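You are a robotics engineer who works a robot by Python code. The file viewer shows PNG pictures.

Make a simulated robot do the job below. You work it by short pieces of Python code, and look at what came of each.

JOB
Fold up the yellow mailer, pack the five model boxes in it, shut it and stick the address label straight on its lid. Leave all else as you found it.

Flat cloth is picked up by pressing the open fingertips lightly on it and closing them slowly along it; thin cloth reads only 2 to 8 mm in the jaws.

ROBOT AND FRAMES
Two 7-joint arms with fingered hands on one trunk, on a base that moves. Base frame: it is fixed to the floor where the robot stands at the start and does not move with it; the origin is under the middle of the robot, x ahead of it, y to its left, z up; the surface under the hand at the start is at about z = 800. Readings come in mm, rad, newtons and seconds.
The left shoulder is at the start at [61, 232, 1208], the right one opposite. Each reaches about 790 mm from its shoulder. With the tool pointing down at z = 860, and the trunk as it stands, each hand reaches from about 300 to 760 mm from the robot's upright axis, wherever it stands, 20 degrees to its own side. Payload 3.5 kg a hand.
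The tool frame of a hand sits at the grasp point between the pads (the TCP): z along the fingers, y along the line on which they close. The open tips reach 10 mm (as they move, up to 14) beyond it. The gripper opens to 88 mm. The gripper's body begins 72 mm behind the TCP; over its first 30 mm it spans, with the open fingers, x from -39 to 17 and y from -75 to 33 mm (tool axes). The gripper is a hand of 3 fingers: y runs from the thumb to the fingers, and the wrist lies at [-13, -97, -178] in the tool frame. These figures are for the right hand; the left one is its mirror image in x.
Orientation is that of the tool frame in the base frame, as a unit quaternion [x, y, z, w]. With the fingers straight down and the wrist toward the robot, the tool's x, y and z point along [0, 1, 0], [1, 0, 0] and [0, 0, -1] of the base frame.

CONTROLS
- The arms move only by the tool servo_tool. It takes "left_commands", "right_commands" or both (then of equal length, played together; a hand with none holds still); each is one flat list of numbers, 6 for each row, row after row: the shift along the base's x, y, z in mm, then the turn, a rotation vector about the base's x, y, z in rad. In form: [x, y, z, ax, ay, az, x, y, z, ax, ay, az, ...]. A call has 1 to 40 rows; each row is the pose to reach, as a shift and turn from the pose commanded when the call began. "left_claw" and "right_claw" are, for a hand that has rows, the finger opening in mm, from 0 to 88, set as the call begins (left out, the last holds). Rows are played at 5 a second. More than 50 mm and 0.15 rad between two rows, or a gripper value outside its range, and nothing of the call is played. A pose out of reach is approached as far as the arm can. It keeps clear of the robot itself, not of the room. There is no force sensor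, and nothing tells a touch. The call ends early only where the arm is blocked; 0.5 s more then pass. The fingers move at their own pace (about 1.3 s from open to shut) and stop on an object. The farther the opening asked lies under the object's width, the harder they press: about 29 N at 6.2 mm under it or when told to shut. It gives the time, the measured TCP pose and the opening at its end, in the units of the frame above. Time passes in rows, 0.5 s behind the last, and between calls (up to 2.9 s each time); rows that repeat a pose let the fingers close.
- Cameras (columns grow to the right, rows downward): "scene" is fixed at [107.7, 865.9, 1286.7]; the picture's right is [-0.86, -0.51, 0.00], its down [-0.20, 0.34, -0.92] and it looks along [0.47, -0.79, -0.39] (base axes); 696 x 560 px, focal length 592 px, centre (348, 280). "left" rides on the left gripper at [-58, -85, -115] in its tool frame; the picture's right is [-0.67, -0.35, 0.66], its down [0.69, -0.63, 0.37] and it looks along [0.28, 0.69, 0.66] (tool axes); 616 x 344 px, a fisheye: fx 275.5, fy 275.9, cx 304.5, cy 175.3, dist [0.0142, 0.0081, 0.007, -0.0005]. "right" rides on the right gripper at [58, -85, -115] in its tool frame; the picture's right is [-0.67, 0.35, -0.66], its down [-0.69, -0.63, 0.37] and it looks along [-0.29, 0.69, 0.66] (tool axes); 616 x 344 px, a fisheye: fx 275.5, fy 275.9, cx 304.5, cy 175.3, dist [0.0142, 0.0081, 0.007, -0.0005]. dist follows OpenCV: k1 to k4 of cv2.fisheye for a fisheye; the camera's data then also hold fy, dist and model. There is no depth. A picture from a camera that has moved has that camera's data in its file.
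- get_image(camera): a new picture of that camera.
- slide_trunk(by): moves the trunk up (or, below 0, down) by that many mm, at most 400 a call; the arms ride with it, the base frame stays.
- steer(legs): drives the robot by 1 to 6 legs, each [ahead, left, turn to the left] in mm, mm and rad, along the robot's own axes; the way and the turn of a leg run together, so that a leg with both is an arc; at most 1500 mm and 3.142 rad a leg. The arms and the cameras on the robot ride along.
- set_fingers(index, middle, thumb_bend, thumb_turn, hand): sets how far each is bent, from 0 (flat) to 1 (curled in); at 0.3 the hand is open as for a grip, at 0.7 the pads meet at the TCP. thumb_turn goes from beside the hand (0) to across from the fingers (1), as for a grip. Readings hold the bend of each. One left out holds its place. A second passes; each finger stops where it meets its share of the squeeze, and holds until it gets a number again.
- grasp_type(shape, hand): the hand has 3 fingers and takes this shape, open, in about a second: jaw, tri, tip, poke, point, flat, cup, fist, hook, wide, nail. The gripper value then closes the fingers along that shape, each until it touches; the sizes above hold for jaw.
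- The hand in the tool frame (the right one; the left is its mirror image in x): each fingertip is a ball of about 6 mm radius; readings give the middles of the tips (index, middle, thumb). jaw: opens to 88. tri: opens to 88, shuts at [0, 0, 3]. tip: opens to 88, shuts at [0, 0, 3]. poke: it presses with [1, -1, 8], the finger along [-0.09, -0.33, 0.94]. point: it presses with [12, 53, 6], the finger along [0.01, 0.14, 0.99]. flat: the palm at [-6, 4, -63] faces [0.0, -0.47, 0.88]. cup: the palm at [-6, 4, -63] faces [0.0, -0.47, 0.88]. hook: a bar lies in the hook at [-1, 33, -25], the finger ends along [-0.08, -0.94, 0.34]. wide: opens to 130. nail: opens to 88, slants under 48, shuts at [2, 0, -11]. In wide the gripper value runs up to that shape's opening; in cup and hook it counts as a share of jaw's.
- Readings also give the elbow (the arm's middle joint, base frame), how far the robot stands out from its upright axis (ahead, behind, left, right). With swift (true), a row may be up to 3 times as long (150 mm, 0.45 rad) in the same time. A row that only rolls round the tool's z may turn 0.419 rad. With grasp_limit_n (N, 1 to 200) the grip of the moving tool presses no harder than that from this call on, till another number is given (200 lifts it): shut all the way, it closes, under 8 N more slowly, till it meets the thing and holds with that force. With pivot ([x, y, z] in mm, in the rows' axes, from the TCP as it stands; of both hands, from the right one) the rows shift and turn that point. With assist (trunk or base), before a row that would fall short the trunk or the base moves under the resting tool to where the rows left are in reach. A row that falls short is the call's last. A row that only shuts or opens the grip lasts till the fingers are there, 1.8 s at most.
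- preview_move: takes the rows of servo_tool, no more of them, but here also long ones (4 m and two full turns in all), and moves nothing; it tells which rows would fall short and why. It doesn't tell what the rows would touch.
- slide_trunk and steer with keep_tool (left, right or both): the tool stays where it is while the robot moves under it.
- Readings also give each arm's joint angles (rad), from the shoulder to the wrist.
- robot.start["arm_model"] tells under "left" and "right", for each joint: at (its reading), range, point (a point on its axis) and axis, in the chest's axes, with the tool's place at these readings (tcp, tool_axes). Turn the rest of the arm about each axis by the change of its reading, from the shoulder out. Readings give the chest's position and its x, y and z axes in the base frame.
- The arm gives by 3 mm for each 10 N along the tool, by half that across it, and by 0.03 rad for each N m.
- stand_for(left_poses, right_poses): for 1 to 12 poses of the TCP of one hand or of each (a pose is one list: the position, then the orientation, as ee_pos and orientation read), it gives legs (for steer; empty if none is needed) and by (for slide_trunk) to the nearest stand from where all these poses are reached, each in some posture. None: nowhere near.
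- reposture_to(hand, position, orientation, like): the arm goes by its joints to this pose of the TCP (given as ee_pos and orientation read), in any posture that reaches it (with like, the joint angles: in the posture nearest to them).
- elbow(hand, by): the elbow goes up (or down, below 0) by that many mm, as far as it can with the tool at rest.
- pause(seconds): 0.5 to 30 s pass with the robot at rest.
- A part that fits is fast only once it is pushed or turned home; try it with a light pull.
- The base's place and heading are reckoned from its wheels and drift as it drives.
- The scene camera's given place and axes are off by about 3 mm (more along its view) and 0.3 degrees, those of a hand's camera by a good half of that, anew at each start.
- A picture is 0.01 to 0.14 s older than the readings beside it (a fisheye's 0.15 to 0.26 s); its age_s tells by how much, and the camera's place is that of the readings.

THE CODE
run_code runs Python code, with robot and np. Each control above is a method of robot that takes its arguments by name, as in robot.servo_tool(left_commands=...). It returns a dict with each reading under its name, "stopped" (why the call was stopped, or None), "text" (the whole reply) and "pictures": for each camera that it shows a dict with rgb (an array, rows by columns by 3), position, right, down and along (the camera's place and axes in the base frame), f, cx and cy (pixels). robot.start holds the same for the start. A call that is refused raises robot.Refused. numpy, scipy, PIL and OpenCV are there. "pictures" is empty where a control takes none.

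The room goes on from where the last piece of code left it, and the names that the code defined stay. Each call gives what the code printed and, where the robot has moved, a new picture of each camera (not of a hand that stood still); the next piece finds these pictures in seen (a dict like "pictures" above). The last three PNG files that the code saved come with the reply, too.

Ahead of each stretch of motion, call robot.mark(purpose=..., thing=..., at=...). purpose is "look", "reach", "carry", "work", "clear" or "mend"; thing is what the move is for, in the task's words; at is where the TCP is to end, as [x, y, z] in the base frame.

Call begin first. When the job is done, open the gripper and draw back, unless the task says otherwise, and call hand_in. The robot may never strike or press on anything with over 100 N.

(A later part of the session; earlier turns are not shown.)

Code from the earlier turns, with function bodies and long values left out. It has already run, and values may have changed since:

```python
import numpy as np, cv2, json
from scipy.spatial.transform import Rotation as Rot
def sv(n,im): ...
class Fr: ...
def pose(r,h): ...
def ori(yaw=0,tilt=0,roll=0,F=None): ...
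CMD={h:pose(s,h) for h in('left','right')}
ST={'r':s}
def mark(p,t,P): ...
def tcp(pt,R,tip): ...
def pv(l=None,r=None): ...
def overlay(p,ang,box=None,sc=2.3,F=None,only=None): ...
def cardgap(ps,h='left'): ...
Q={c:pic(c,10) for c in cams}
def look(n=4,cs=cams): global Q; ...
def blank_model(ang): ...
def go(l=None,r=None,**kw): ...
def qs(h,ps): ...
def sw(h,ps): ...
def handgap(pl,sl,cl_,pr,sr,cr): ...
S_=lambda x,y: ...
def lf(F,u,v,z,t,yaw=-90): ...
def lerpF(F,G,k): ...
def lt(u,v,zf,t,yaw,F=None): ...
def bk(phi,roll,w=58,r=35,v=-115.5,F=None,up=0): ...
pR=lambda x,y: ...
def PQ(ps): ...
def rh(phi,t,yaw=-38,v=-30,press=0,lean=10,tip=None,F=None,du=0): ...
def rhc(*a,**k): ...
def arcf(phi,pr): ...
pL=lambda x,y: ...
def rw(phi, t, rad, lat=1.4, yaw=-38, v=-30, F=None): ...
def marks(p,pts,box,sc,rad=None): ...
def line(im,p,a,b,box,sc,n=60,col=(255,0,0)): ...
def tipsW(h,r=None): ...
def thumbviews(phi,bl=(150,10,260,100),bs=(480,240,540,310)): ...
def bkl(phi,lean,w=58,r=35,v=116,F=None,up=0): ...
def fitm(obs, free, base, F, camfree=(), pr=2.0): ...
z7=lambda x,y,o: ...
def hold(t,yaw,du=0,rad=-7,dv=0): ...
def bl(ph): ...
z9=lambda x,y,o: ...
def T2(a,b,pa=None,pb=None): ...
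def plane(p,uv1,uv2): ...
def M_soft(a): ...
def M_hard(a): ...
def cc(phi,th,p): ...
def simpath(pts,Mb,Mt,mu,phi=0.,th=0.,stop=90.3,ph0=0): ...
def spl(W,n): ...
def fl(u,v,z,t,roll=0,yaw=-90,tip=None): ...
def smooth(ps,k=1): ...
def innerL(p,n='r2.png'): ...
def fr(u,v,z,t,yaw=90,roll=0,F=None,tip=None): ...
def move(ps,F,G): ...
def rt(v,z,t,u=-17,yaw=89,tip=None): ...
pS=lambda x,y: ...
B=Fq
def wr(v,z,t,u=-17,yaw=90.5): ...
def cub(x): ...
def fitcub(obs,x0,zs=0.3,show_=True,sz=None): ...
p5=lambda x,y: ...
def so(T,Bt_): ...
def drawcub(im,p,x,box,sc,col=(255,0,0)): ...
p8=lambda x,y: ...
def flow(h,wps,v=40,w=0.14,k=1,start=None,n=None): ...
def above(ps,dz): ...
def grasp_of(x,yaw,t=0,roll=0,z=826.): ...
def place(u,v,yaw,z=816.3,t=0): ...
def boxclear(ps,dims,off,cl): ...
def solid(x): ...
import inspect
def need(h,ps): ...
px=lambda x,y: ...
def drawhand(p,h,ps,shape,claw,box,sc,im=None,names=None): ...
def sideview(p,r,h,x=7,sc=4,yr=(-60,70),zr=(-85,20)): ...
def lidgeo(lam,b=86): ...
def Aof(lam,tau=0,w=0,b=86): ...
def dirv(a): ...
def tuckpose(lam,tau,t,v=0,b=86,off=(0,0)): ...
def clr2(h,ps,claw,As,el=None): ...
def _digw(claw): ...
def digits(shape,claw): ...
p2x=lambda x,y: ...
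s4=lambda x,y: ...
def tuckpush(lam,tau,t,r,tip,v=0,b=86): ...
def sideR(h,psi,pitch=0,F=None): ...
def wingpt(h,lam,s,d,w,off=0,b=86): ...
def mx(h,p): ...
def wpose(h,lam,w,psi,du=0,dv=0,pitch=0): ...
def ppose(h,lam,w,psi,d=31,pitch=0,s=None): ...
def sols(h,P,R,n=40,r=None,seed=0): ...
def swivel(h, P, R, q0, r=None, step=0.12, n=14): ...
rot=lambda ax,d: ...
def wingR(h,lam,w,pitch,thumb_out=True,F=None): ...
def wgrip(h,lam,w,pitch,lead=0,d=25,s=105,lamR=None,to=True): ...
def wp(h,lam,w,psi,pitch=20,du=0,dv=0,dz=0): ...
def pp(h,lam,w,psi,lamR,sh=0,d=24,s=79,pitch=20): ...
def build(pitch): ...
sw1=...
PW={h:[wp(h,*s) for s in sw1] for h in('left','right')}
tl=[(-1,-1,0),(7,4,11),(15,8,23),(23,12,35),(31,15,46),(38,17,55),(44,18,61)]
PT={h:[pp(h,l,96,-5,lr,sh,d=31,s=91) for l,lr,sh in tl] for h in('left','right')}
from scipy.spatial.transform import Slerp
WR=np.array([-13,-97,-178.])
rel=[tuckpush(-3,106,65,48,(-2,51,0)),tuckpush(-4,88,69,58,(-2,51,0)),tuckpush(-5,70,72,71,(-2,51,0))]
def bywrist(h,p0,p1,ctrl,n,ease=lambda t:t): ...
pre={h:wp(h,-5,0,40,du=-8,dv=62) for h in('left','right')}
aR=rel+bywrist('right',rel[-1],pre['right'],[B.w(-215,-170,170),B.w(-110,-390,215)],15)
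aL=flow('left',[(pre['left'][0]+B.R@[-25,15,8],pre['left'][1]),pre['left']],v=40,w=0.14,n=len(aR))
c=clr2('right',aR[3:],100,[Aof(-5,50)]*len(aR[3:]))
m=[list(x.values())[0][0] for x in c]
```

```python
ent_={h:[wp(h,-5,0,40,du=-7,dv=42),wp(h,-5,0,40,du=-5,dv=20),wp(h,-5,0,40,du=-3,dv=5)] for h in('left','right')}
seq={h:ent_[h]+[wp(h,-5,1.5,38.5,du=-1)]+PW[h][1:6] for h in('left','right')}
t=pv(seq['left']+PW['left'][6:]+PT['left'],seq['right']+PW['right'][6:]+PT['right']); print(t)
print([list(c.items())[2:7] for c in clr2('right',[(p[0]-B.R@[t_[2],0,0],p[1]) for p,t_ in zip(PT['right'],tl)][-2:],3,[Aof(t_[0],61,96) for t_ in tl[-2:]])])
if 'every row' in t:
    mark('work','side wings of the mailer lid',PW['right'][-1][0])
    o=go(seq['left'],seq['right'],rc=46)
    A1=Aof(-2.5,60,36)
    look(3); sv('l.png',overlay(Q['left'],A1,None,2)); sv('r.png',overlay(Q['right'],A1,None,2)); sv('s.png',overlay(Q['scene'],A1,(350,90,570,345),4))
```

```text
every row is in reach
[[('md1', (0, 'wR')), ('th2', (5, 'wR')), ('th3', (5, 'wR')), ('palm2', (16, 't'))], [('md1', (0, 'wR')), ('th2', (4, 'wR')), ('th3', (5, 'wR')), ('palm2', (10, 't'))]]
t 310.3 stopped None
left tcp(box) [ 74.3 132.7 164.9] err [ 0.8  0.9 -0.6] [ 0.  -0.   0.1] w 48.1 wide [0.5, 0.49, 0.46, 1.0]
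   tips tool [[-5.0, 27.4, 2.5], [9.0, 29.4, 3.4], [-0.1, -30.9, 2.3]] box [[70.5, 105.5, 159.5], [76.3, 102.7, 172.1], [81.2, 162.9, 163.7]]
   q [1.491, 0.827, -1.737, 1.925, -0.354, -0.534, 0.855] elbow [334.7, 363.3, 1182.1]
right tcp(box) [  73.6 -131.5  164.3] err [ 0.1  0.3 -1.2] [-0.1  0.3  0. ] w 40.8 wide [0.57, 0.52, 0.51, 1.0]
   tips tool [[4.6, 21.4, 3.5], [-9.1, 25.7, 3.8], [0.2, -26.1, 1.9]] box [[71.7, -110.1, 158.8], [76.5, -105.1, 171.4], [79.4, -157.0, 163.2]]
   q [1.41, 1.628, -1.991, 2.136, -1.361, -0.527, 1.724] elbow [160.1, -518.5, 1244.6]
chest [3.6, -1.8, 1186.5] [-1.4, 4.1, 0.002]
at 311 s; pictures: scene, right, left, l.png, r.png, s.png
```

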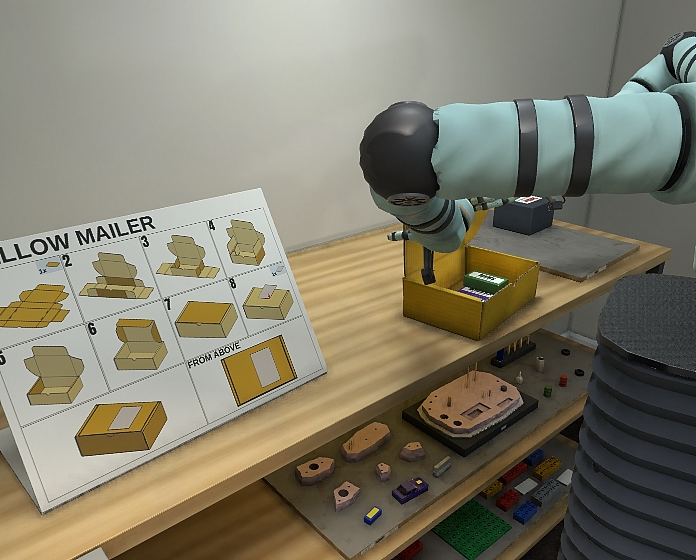

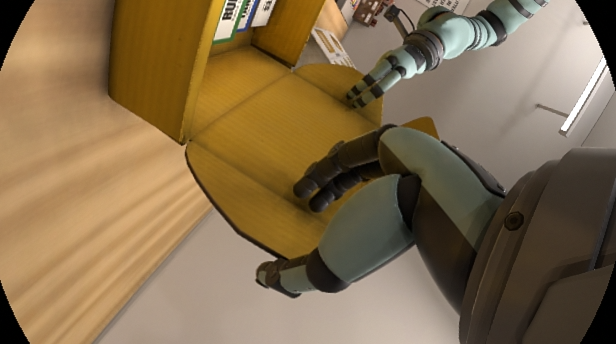

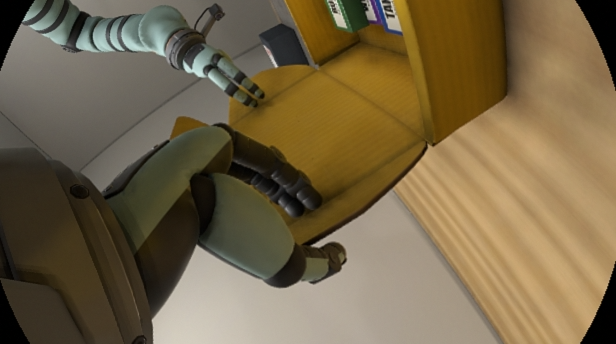

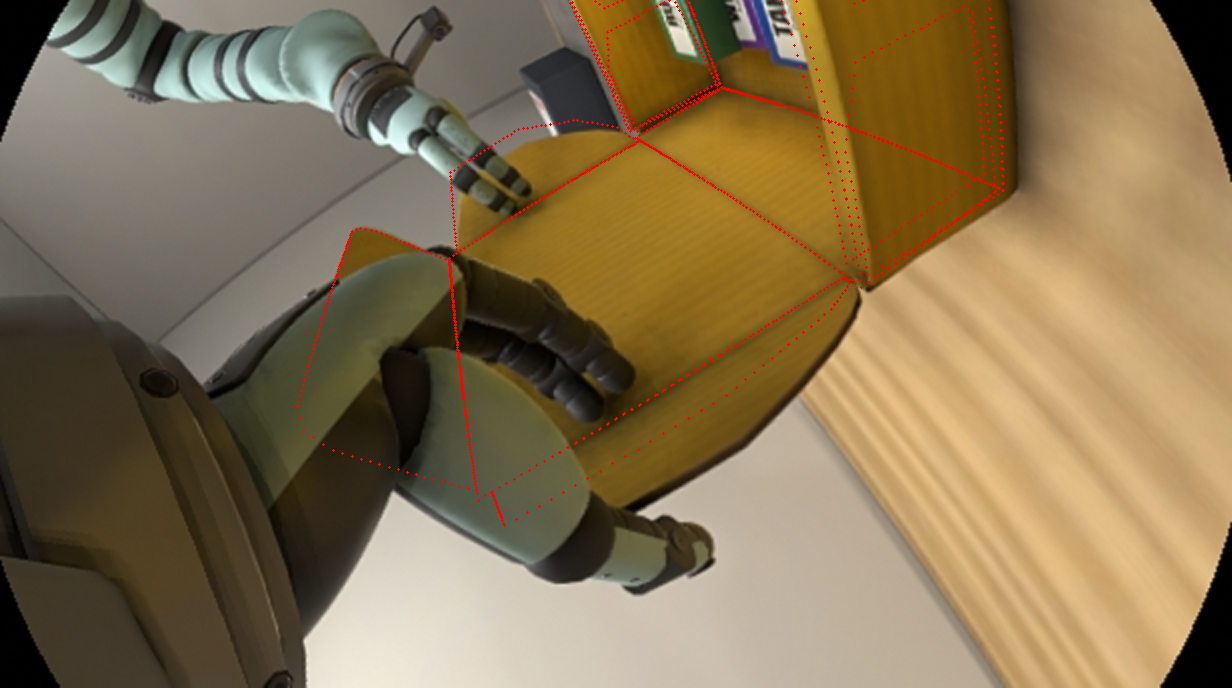

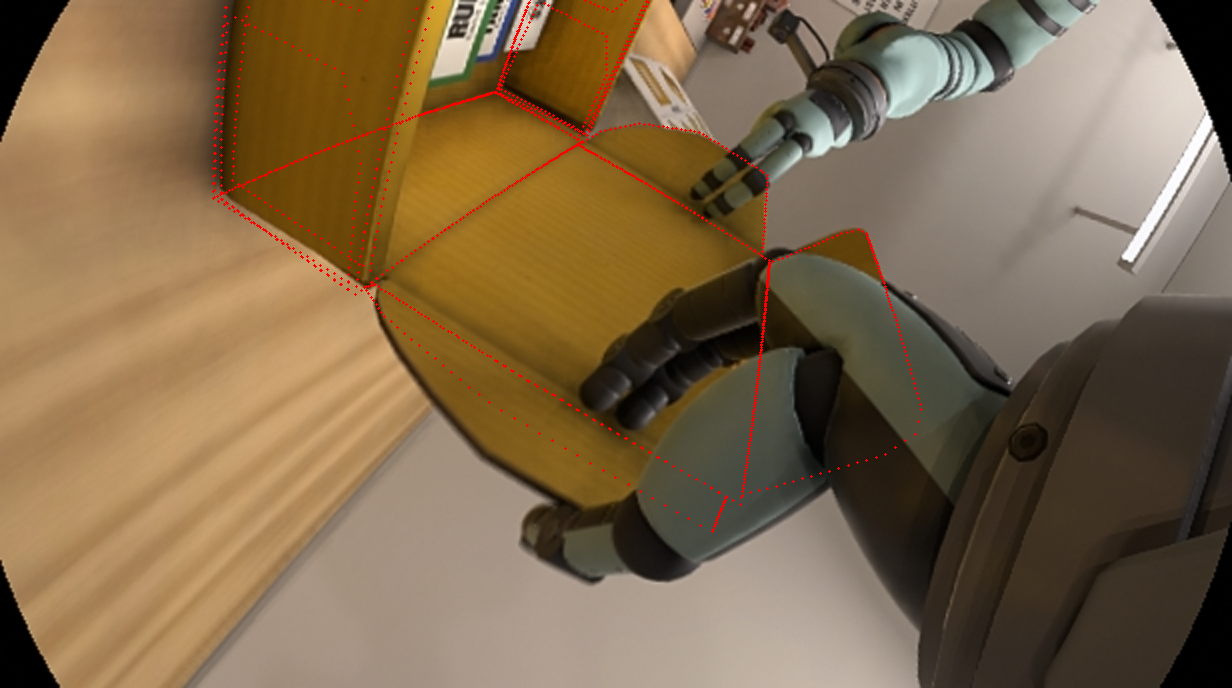

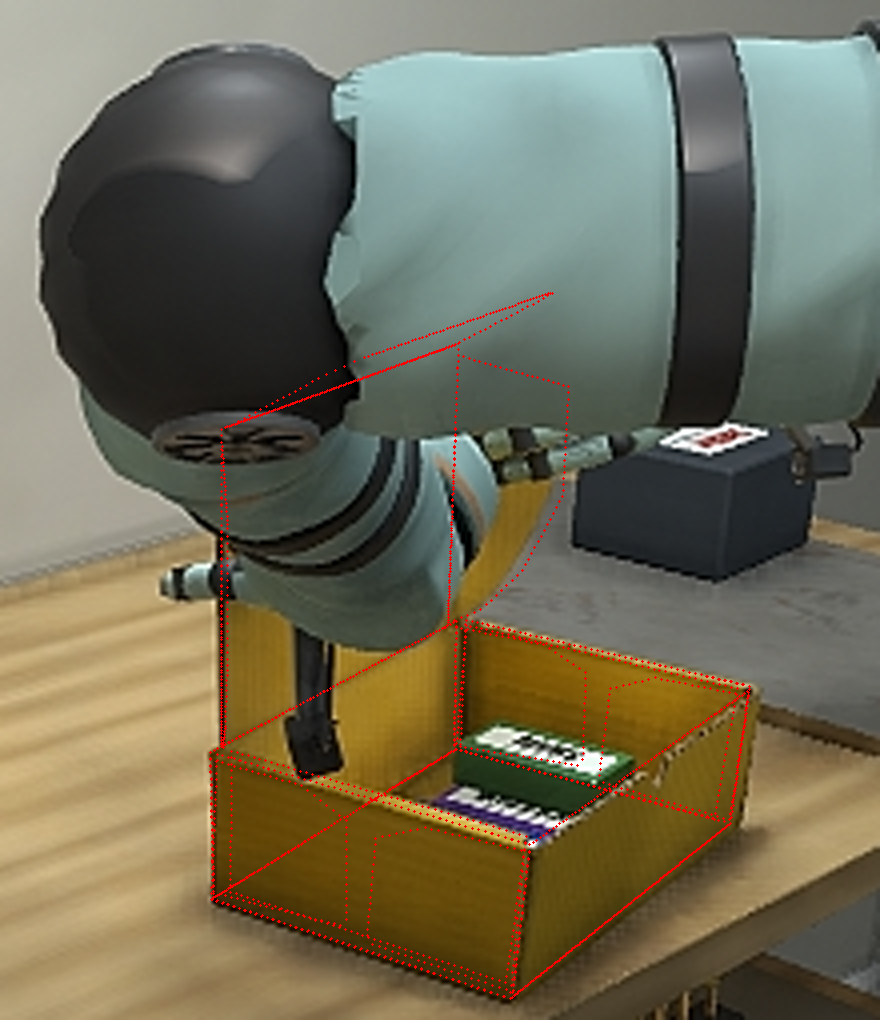

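```python
pl_,pr,ps_=Q['left'],Q['right'],Q['scene']
s4=lambda x,y:(np.array([x,y])+.5)/4-.5+[350,90]
obs=[(pl_,p2x(1017,190),(78.5,119,0),0),(pl_,p2x(868,291),(83,117,74),0),(pl_,p2x(461,193),'wR',4),(pl_,p2x(521,143),'wR',3),(pl_,p2x(745,447),'wL',3),(pl_,p2x(355,230),'t',2),
     (pr,p2x(222,192),(78.5,-119,0),0),(pr,p2x(365,287),(83,-117,74),0),(pr,p2x(487,461),'wR',3),(pr,p2x(702,133),'wL',3),(pr,p2x(768,178),'wL',4),(pr,p2x(862,230),'t',5),
     (ps_,s4(513,999),(-78.5,119,0),0),(ps_,s4(741,826),(-78.5,-119,0),0),(ps_,s4(212,901),(78.5,119,0),0)]
an,G,cs=fitm(obs,{'lid':1.5,'wL':33,'wR':26,'t':60},Aof(-2.5,60,36),B,camfree=(pl_,pr))
A1={**Aof(-2.5,60,36),**an}
sv('l.png',overlay(cs[0],A1,None,2,F=G)); sv('r.png',overlay(cs[1],A1,None,2,F=G))
```

```text
{'lid': -1.0, 'wL': 27.7, 'wR': 20.5, 't': 62.4} frame [-3.   1.9 -0.1] cams [ 1.6 -4.8 -1.   0.1  0.2 -0.   1.6 -0.6 -5.   0.4  0.1 -0.5] 
res [-0.2  0.2 -0.1  0.1 -1.6 -2.   0.9  0.5 -0.  -0.3  1.1  1.5 -1.4 -0.5  2.6  0.6 -1.3 -0.2  0.3  0.9 -0.1  0.6 -0.1 -1.   0.7  1.9 -0.4  0.3 -0.4  0.7]
at 311 s; pictures: l.png, r.png
```

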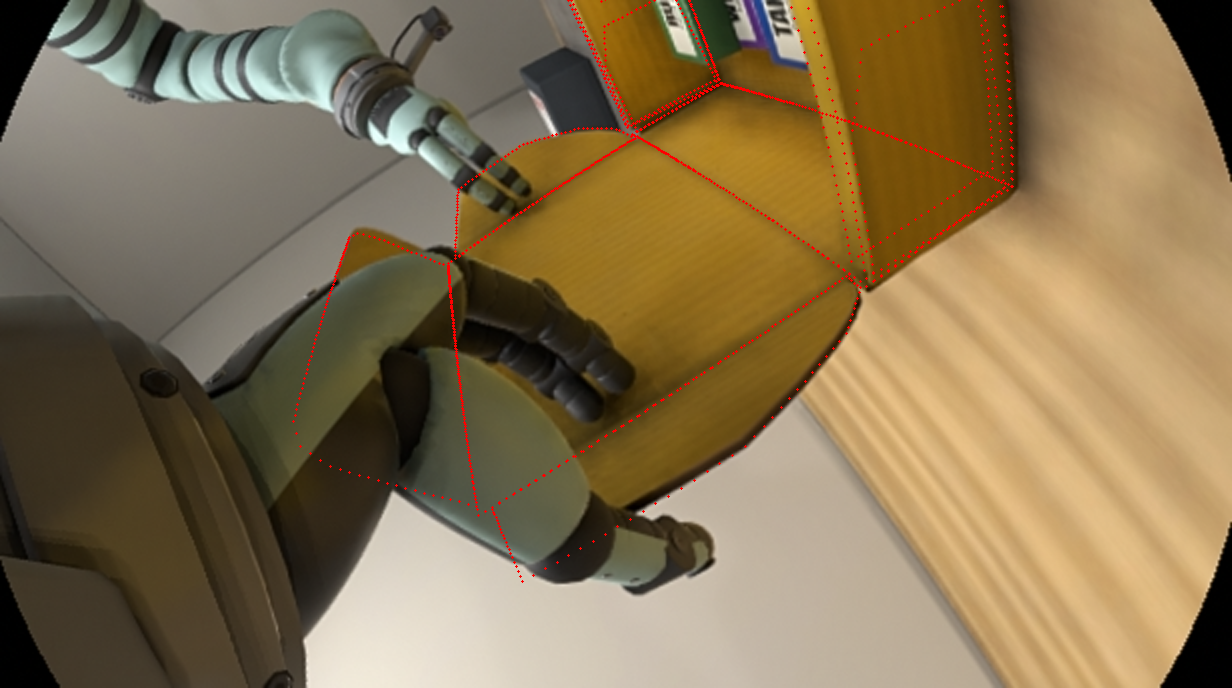

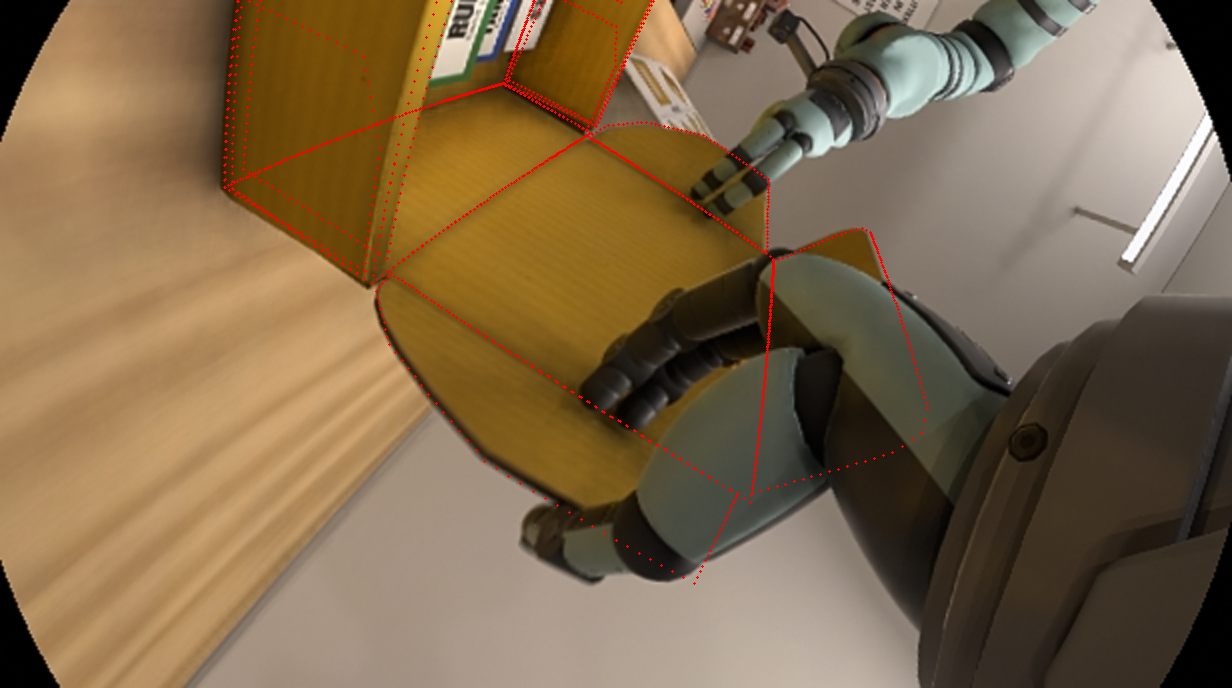

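```python
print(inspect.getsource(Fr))
m=blank_model(A1); cont={}
for h,k,c,p in(('left','wL',cs[0],pl_),('right','wR',cs[1],pr)):
    P,R=pose(ST['r'],h); dc=np.array(c['position'])-np.array(p['position'])
    for nm,PP in(('raw',P),('camfit',P+dc)):
        e=(G.w(m[k][[3,4]])-PP)@R; t=(0-e[0,0])/(e[1,0]-e[0,0]); x=e[0]+t*(e[1]-e[0]); print(h,nm,np.round(x,1),'s',round(63.5+57.5*t))
```

```text
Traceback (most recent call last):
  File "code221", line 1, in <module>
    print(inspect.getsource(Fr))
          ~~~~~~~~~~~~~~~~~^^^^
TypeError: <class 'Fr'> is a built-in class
at 311 s; pictures: none, as the robot has not moved
```

```python
m=blank_model(A1); cont={}
for h,k,c,p in(('left','wL',cs[0],pl_),('right','wR',cs[1],pr)):
    P,R=pose(ST['r'],h); dc=np.array(c['position'])-np.array(p['position'])
    for nm,PP in(('raw',P),('camfit',P+dc)):
        e=(G.w(m[k][[3,4]])-PP)@R; t=(0-e[0,0])/(e[1,0]-e[0,0]); x=e[0]+t*(e[1]-e[0]); print(h,nm,np.round(x,1),'s',round(63.5+57.5*t))
print(B.l(G.o),np.degrees(G.a-B.a))
```

```text
left raw [  0.  -27.7 -21.9] s 98
left camfit [  0.  -31.8 -25.1] s 98
right raw [ -0.  -30.3 -14.6] s 95
right camfit [  0.  -29.6 -16.7] s 91
[-3.27422351  1.47319486  0.        ] -0.07047978730083937
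at 311 s; pictures: none, as the robot has not moved
```

```python
G2=(0,-27,-19)
def arc2(h,w,lam,psi,w0=24,lam0=-5):
    P0,R0_=CMD[h]; c0=P0+R0_@mx(h,G2)
    c=c0+wingpt(h,lam,96,63,w)-wingpt(h,lam0,96,63,w0)
    return tcp(c,wingR(h,-2,90-psi,20),mx(h,G2))
s2=[(30,-4.5,8),(38,-4,6),(46,-3.5,4),(54,-3,2),(62,-2.5,0),(68,-2,-2)]
W2={h:[arc2(h,*s) for s in s2] for h in('left','right')}
print(np.round([B.l(p[0]) for p in W2['right']],1),np.round([B.l(p[0]) for p in W2['left']],1)); t=pv(W2['left'],W2['right']); print(t)
if 'every row' in t:
    mark('work','side wings of the mailer lid',W2['right'][-1][0])
    o=go(W2['left'],W2['right'])
    A1=Aof(-2,62,68)
    look(3); sv('l.png',overlay(Q['left'],A1,None,2,F=G)); sv('r.png',overlay(Q['right'],A1,None,2,F=G)); sv('s.png',overlay(Q['scene'],A1,(350,90,570,345),4,F=G))
```

```text
[[  67.4 -129.1  165.9]
 [  60.3 -124.7  166.2]
 [  53.9 -119.3  166.3]
 [  48.4 -113.2  166.2]
 [  43.8 -106.3  165.9]
 [  41.1 -101.   165.6]] [[ 67.4 129.1 165.9]
 [ 60.3 124.7 166.2]
 [ 53.9 119.3 166.3]
 [ 48.4 113.2 166.2]
 [ 43.8 106.3 165.9]
 [ 41.1 101.  165.6]]
every row is in reach
t 312.8 stopped None
left tcp(box) [ 42.8 101.3 165. ] err [ 1.7  0.3 -0.6] [ 0.1  0.2 -0. ] w 45.9 wide [0.49, 0.5, 0.49, 1.0]
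   tips tool [[-4.9, 29.1, 3.4], [9.3, 28.6, 2.8], [-0.3, -29.7, 2.9]] box [[45.0, 72.2, 159.1], [49.8, 72.9, 172.5], [44.3, 131.0, 163.7]]
   q [1.517, 0.681, -1.747, 2.059, 0.049, -1.051, 0.834] elbow [351.9, 323.1, 1172.9]
right tcp(box) [ 42.  -99.4 165.2] err [ 0.9  1.6 -0.4] [0.3 0.  0.4] w 43.9 wide [0.49, 0.49, 0.5, 1.0]
   tips tool [[5.8, 30.1, 3.9], [-9.3, 29.6, 3.4], [0.3, -28.5, 1.6]] box [[44.3, -69.3, 158.5], [49.5, -70.0, 172.7], [42.6, -127.9, 164.2]]
   q [1.417, 1.552, -2.023, 2.377, -0.583, -0.862, 1.154] elbow [180.9, -509.3, 1237.2]
chest [4.7, -1.7, 1183.6] [-1.4, 4.1, 0.002]
at 313 s; pictures: scene, right, left, l.png, r.png, s.png
```

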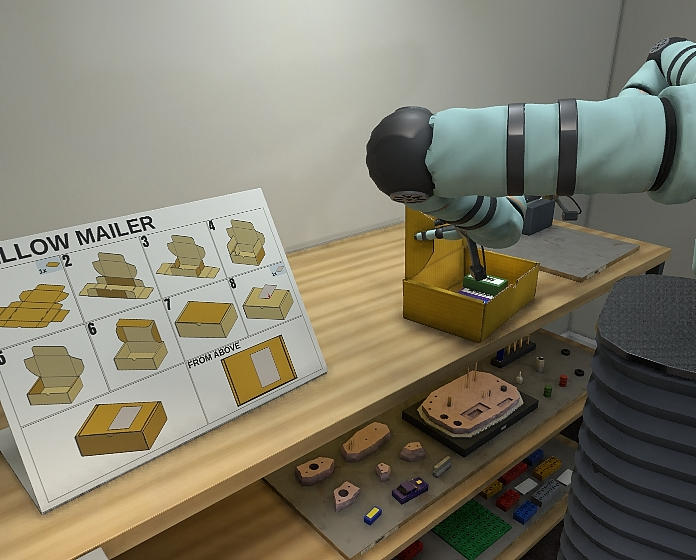

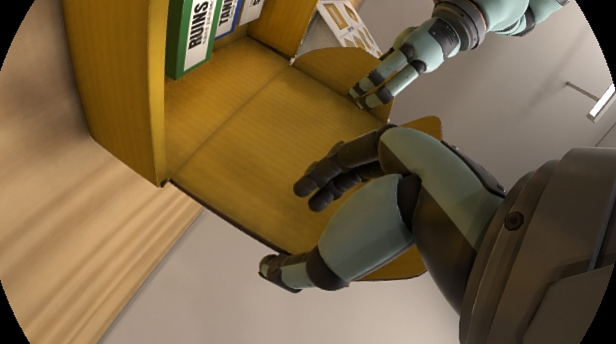

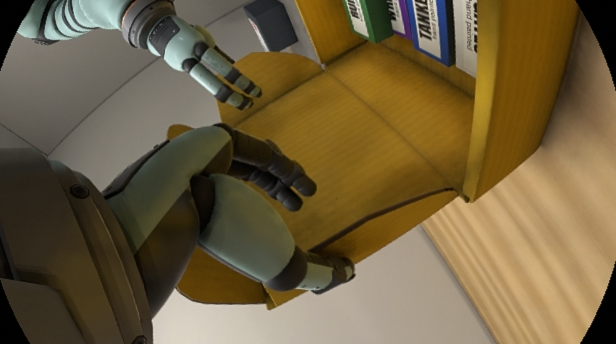

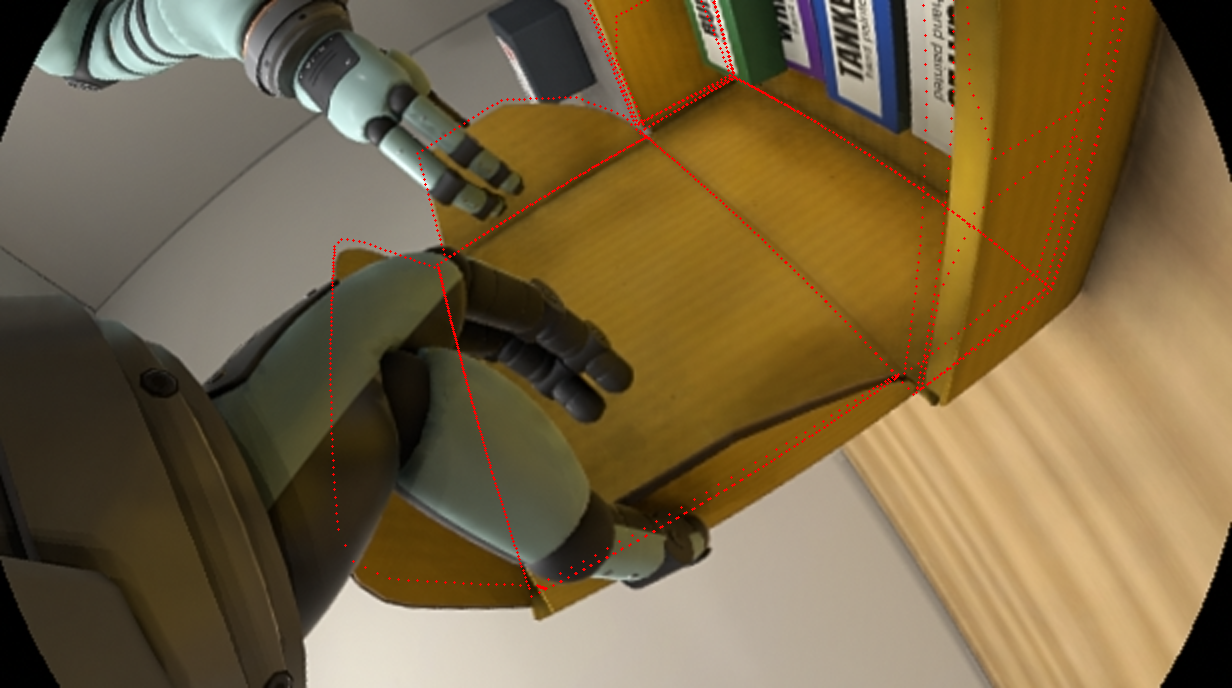

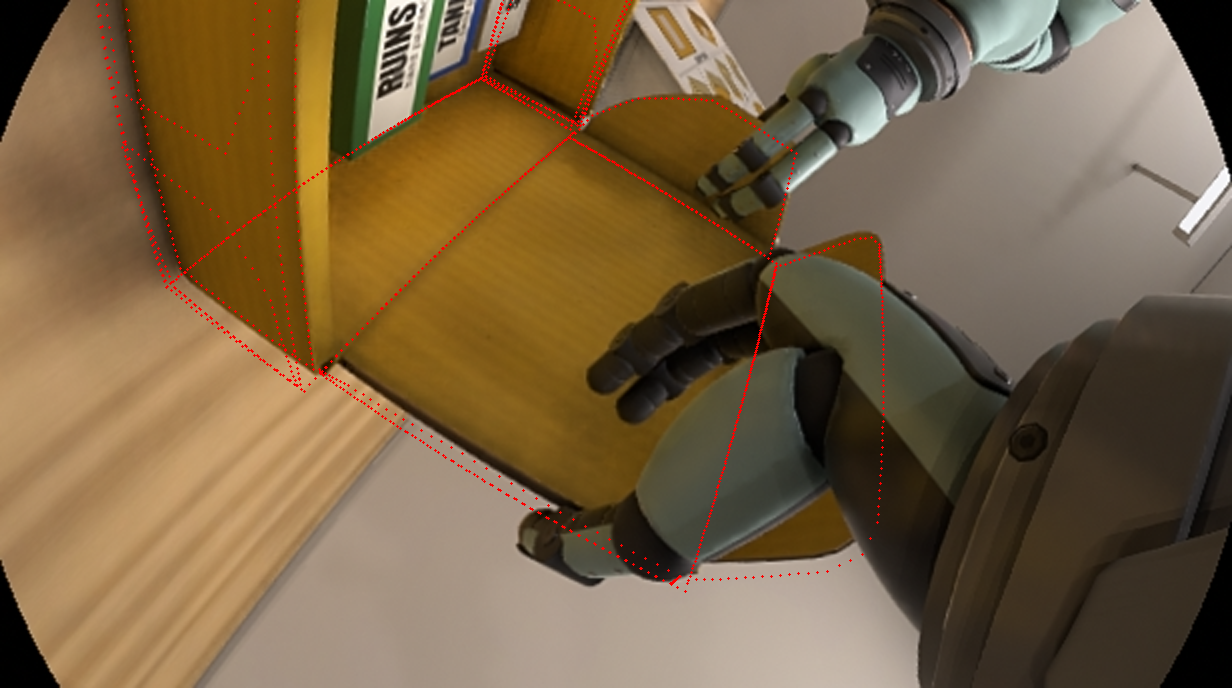

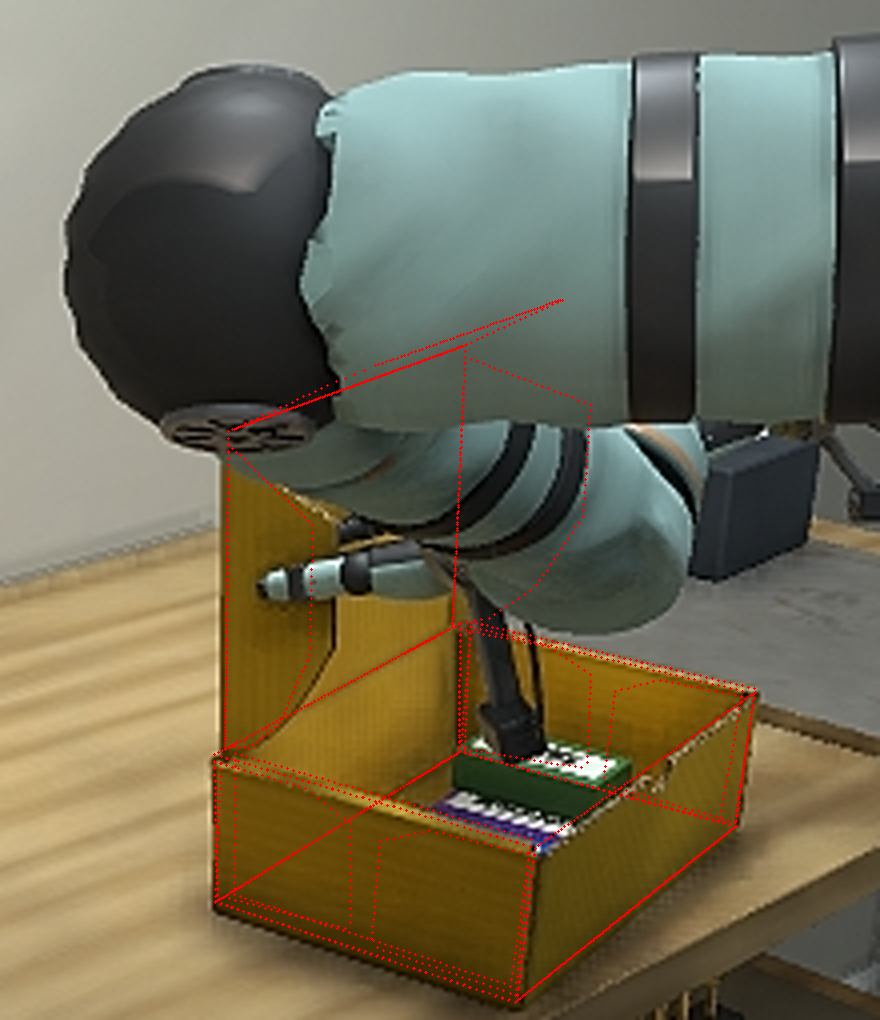

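```python
pl_,pr,ps_=Q['left'],Q['right'],Q['scene']
obs=[(pl_,p2x(1085,291),(78.5,119,0),0),(pl_,p2x(944,404),(83,118,74),0),(pl_,p2x(500,106),'wR',3),(pl_,p2x(735,436),'wL',3),(pl_,p2x(541,616),'lid',2),(pl_,p2x(650,136),'lid',0),
     (pr,p2x(181,273),(78.5,-119,0),0),(pr,p2x(317,374),(83,-118,74),0),(pr,p2x(712,95),'wL',3),(pr,p2x(777,262),'lid',2),(pr,p2x(577,134),'lid',3),
     (ps_,s4(517,1010),(-78.5,119,0),0),(ps_,s4(739,832),(-78.5,-119,0),0),(ps_,s4(213,912),(78.5,119,0),0),(ps_,s4(335,655),'wL',3),(ps_,s4(337,520),'wL',4)]
an,G,cs=fitm(obs,{'lid':1.5,'wL':80,'wR':58},Aof(-2.5,62,36),B,camfree=(pl_,pr),pr=1.2)
A1={**Aof(-2.5,62,36),**an}; print(B.l(G.o),np.degrees(G.a-B.a))
sv('l.png',overlay(cs[0],A1,None,2,F=G)); sv('r.png',overlay(cs[1],A1,None,2,F=G))
```

```text
{'lid': 0.5, 'wL': 80.0, 'wR': 56.2} frame [-6.9 10.8  0.6] cams [ 1.2 -0.7 -1.   0.  -0.9 -0.2 -1.6 -2.2  1.6 -0.2  0.3  0.8] 
res [-1.2 -0.8 -1.3  1.6  0.9 -0.5  0.8 -0.9 -0.   1.5  0.7 -0.9 -0.5 -0.1 -0.2  1.1  2.   1.9 -0.4 -1.6 -0.7 -1.7  1.2  1.9  0.4  0.5 -0.5  0.7 -0.9 -0.6 -1.3  0.4]
[-8.40858172  9.68028699  0.        ] 0.6218248931326397
at 313 s; pictures: l.png, r.png
```

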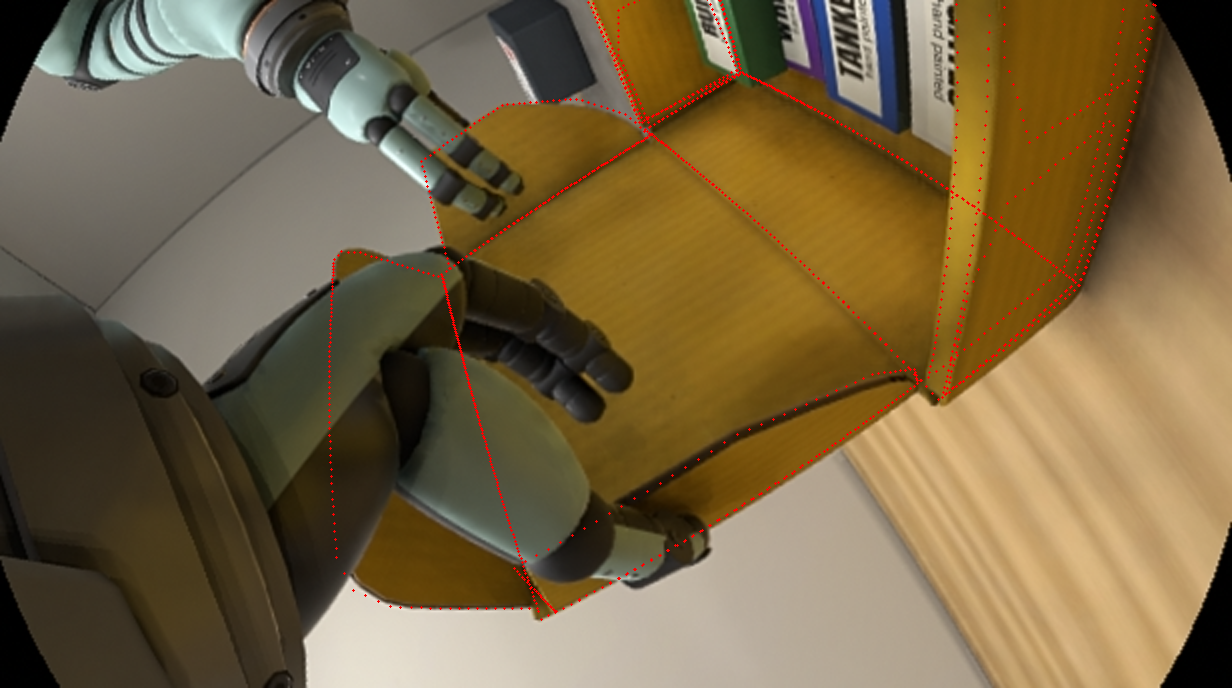

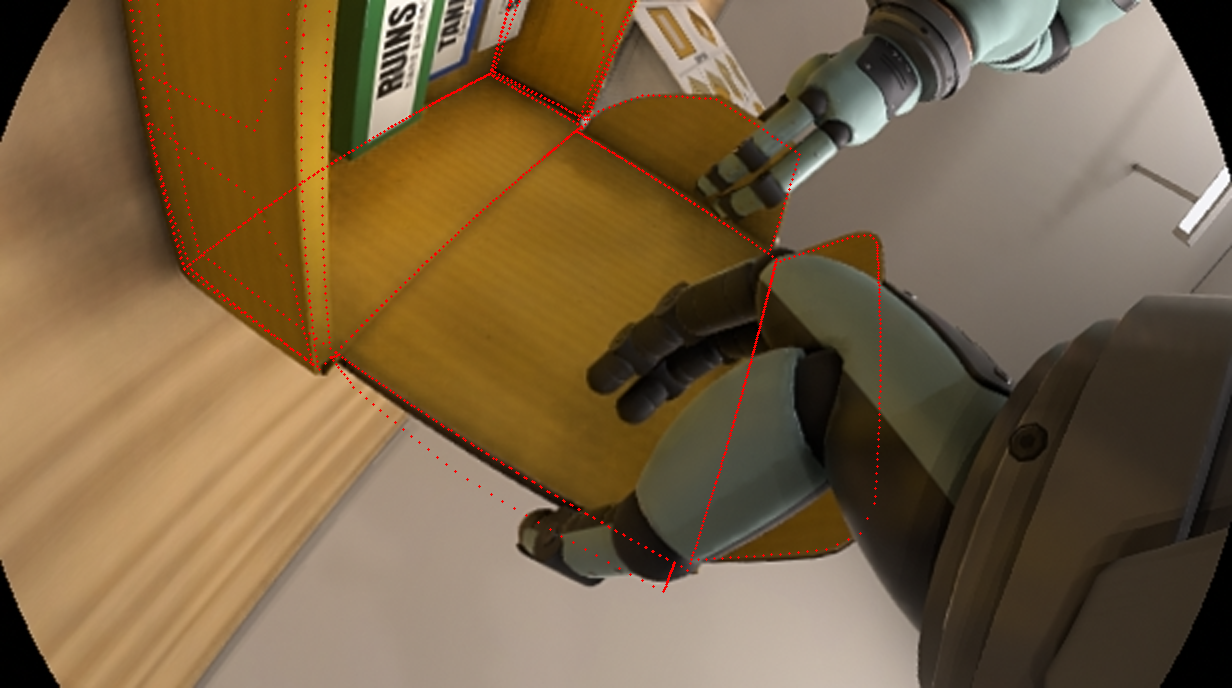

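```python
B_old=B; B=G
pin={h:pp(h,-3,96,-5,-2,0,d=37,s=91) for h in('left','right')}
print([np.round(B.l(pin[h][0]),1) for h in pin],[np.round(B.l(CMD[h][0]),1) for h in pin])
mark('work','side wings of the mailer lid',pin['right'][0])
o=go([pin['left']]*4,[pin['right']]*4,lc=0,rc=0,grasp_limit_n=16)
A1=Aof(-3,62,96)
look(3); sv('l.png',overlay(Q['left'],A1,None,2)); sv('r.png',overlay(Q['right'],A1,None,2)); sv('s.png',overlay(Q['scene'],A1,(350,90,570,345),4))
```

```text
[array([ 47.3, 102.4, 167.2]), array([  47.3, -102.4,  167.2])] [array([ 50.5,  90.7, 165.6]), array([  48.3, -111.2,  165.6])]
t 314.8 stopped None
left tcp(box) [ 48.7 102.9 166.4] err [ 1.4  0.5 -0.8] [ 0.1  0.1 -0.3] w 14.0 wide [0.72, 0.72, 0.55, 1.0]
   tips tool [[-5.0, 0.8, 1.8], [8.8, 2.1, 1.6], [-0.3, -23.9, 2.6]] box [[48.6, 102.1, 161.1], [53.7, 101.1, 173.9], [49.0, 126.9, 165.2]]
   q [1.499, 0.691, -1.731, 2.094, 0.106, -1.145, 0.84] elbow [348.6, 327.2, 1168.6]
right tcp(box) [  48.8 -102.6  167.4] err [ 1.5 -0.2  0.2] [0.5 0.1 0.2] w 11.7 wide [0.74, 0.72, 0.58, 1.0]
   tips tool [[4.5, -2.8, -1.2], [-9.0, 0.5, 0.8], [1.4, -14.9, 0.0]] box [[45.8, -105.1, 163.7], [52.9, -102.5, 175.4], [47.0, -117.4, 166.0]]
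   q [1.419, 1.51, -2.011, 2.405, -0.454, -0.96, 1.114] elbow [190.9, -503.7, 1234.0]
chest [4.2, -1.7, 1183.6] [-1.4, 4.1, 0.002]
at 315 s; pictures: scene, right, left, l.png, r.png, s.png
```

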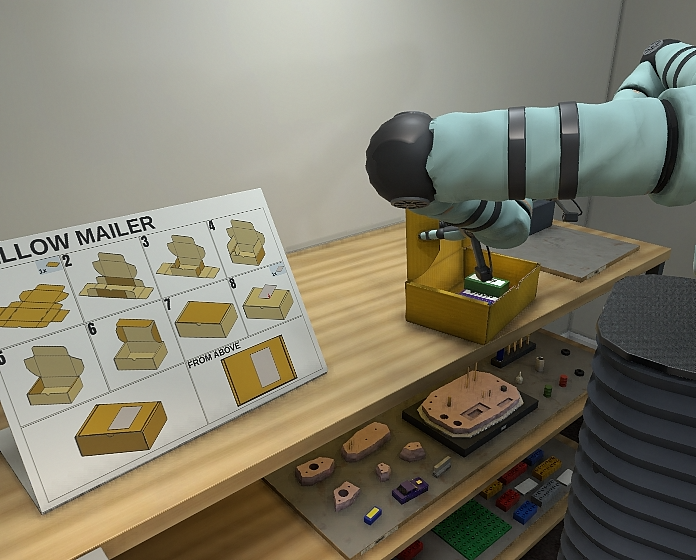

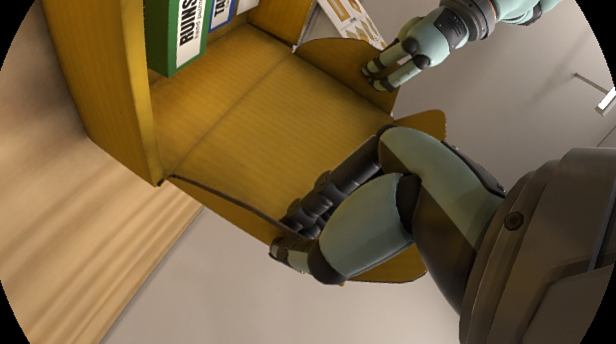

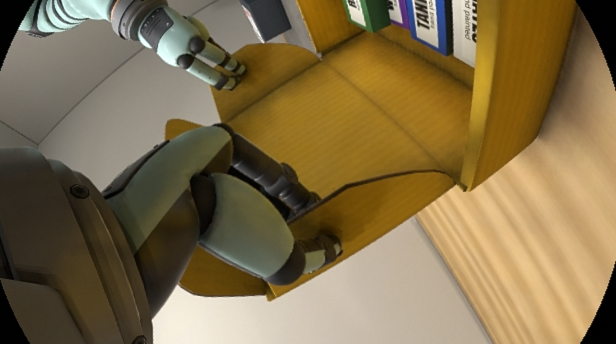

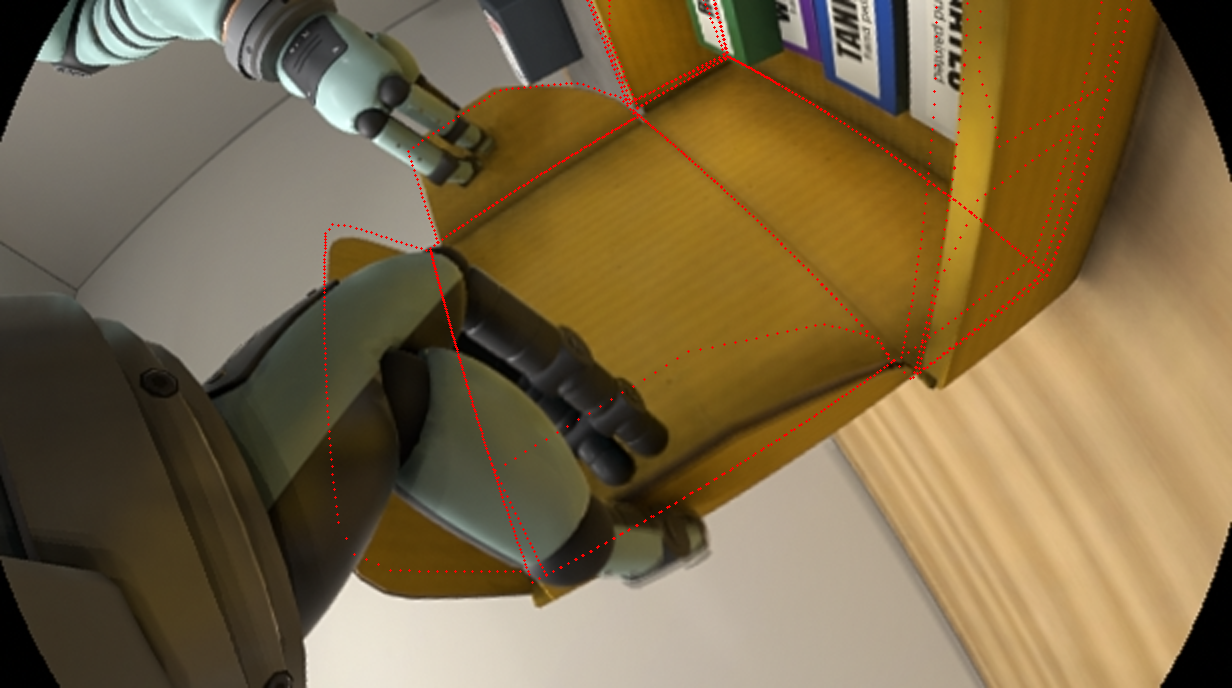

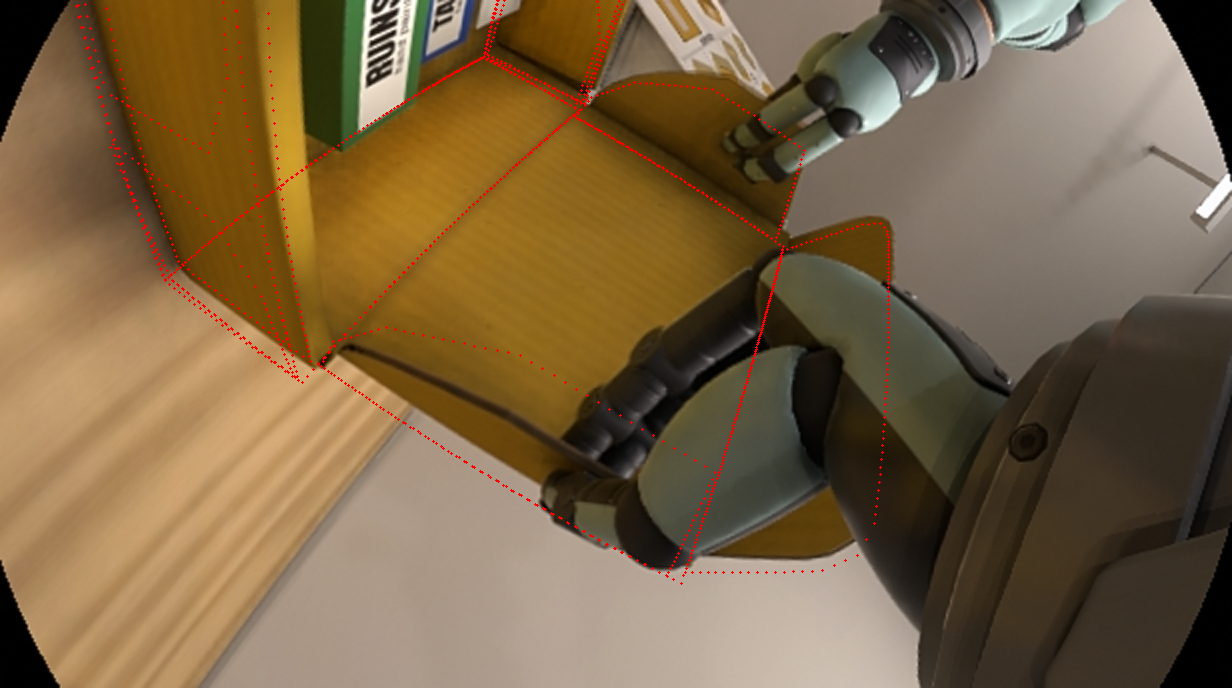

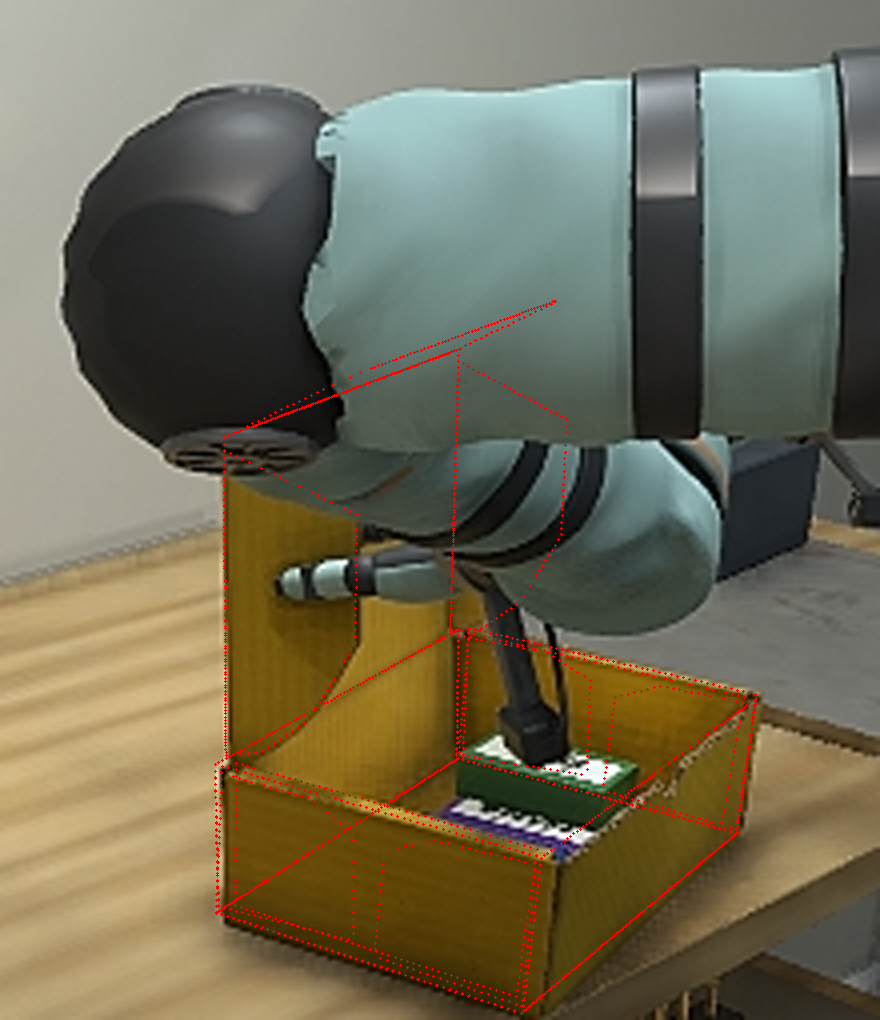

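```python
o=go([pin['left']],[pin['right']],lc=0,rc=0,grasp_limit_n=200)
look(3); sv('l.png',overlay(Q['left'],A1,None,2)); sv('r.png',overlay(Q['right'],A1,None,2)); sv('s.png',overlay(Q['scene'],A1,(350,90,570,345),4))
```

```text
t 316.2 stopped None
left tcp(box) [ 48.2 102.9 166.6] err [ 0.9  0.5 -0.6] [ 0.1  0.1 -0.3] w 0.1 wide [0.73, 0.73, 0.61, 1.0]
   tips tool [[-4.3, -6.8, 0.2], [9.0, -4.8, 2.3], [0.2, -14.5, 2.4]] box [[46.2, 109.6, 162.6], [53.3, 108.1, 174.1], [49.3, 117.5, 165.9]]
   q [1.499, 0.689, -1.731, 2.094, 0.108, -1.145, 0.84] elbow [348.6, 327.2, 1168.6]
right tcp(box) [  49.2 -101.3  167.6] err [1.9 1.1 0.4] [0.3 0.2 0.5] w 0.3 wide [0.73, 0.73, 0.6, 1.0]
   tips tool [[4.7, -5.6, -0.1], [-8.8, -3.3, 1.7], [-0.6, -13.9, 2.0]] box [[46.9, -106.8, 163.3], [53.9, -105.0, 175.1], [50.2, -115.3, 167.4]]
   q [1.421, 1.51, -2.011, 2.403, -0.456, -0.956, 1.112] elbow [195.8, -506.6, 1231.9]
chest [2.8, -0.5, 1184.4] [-1.4, 4.1, 0.002]
at 316 s; pictures: scene, l.png, r.png, s.png
```

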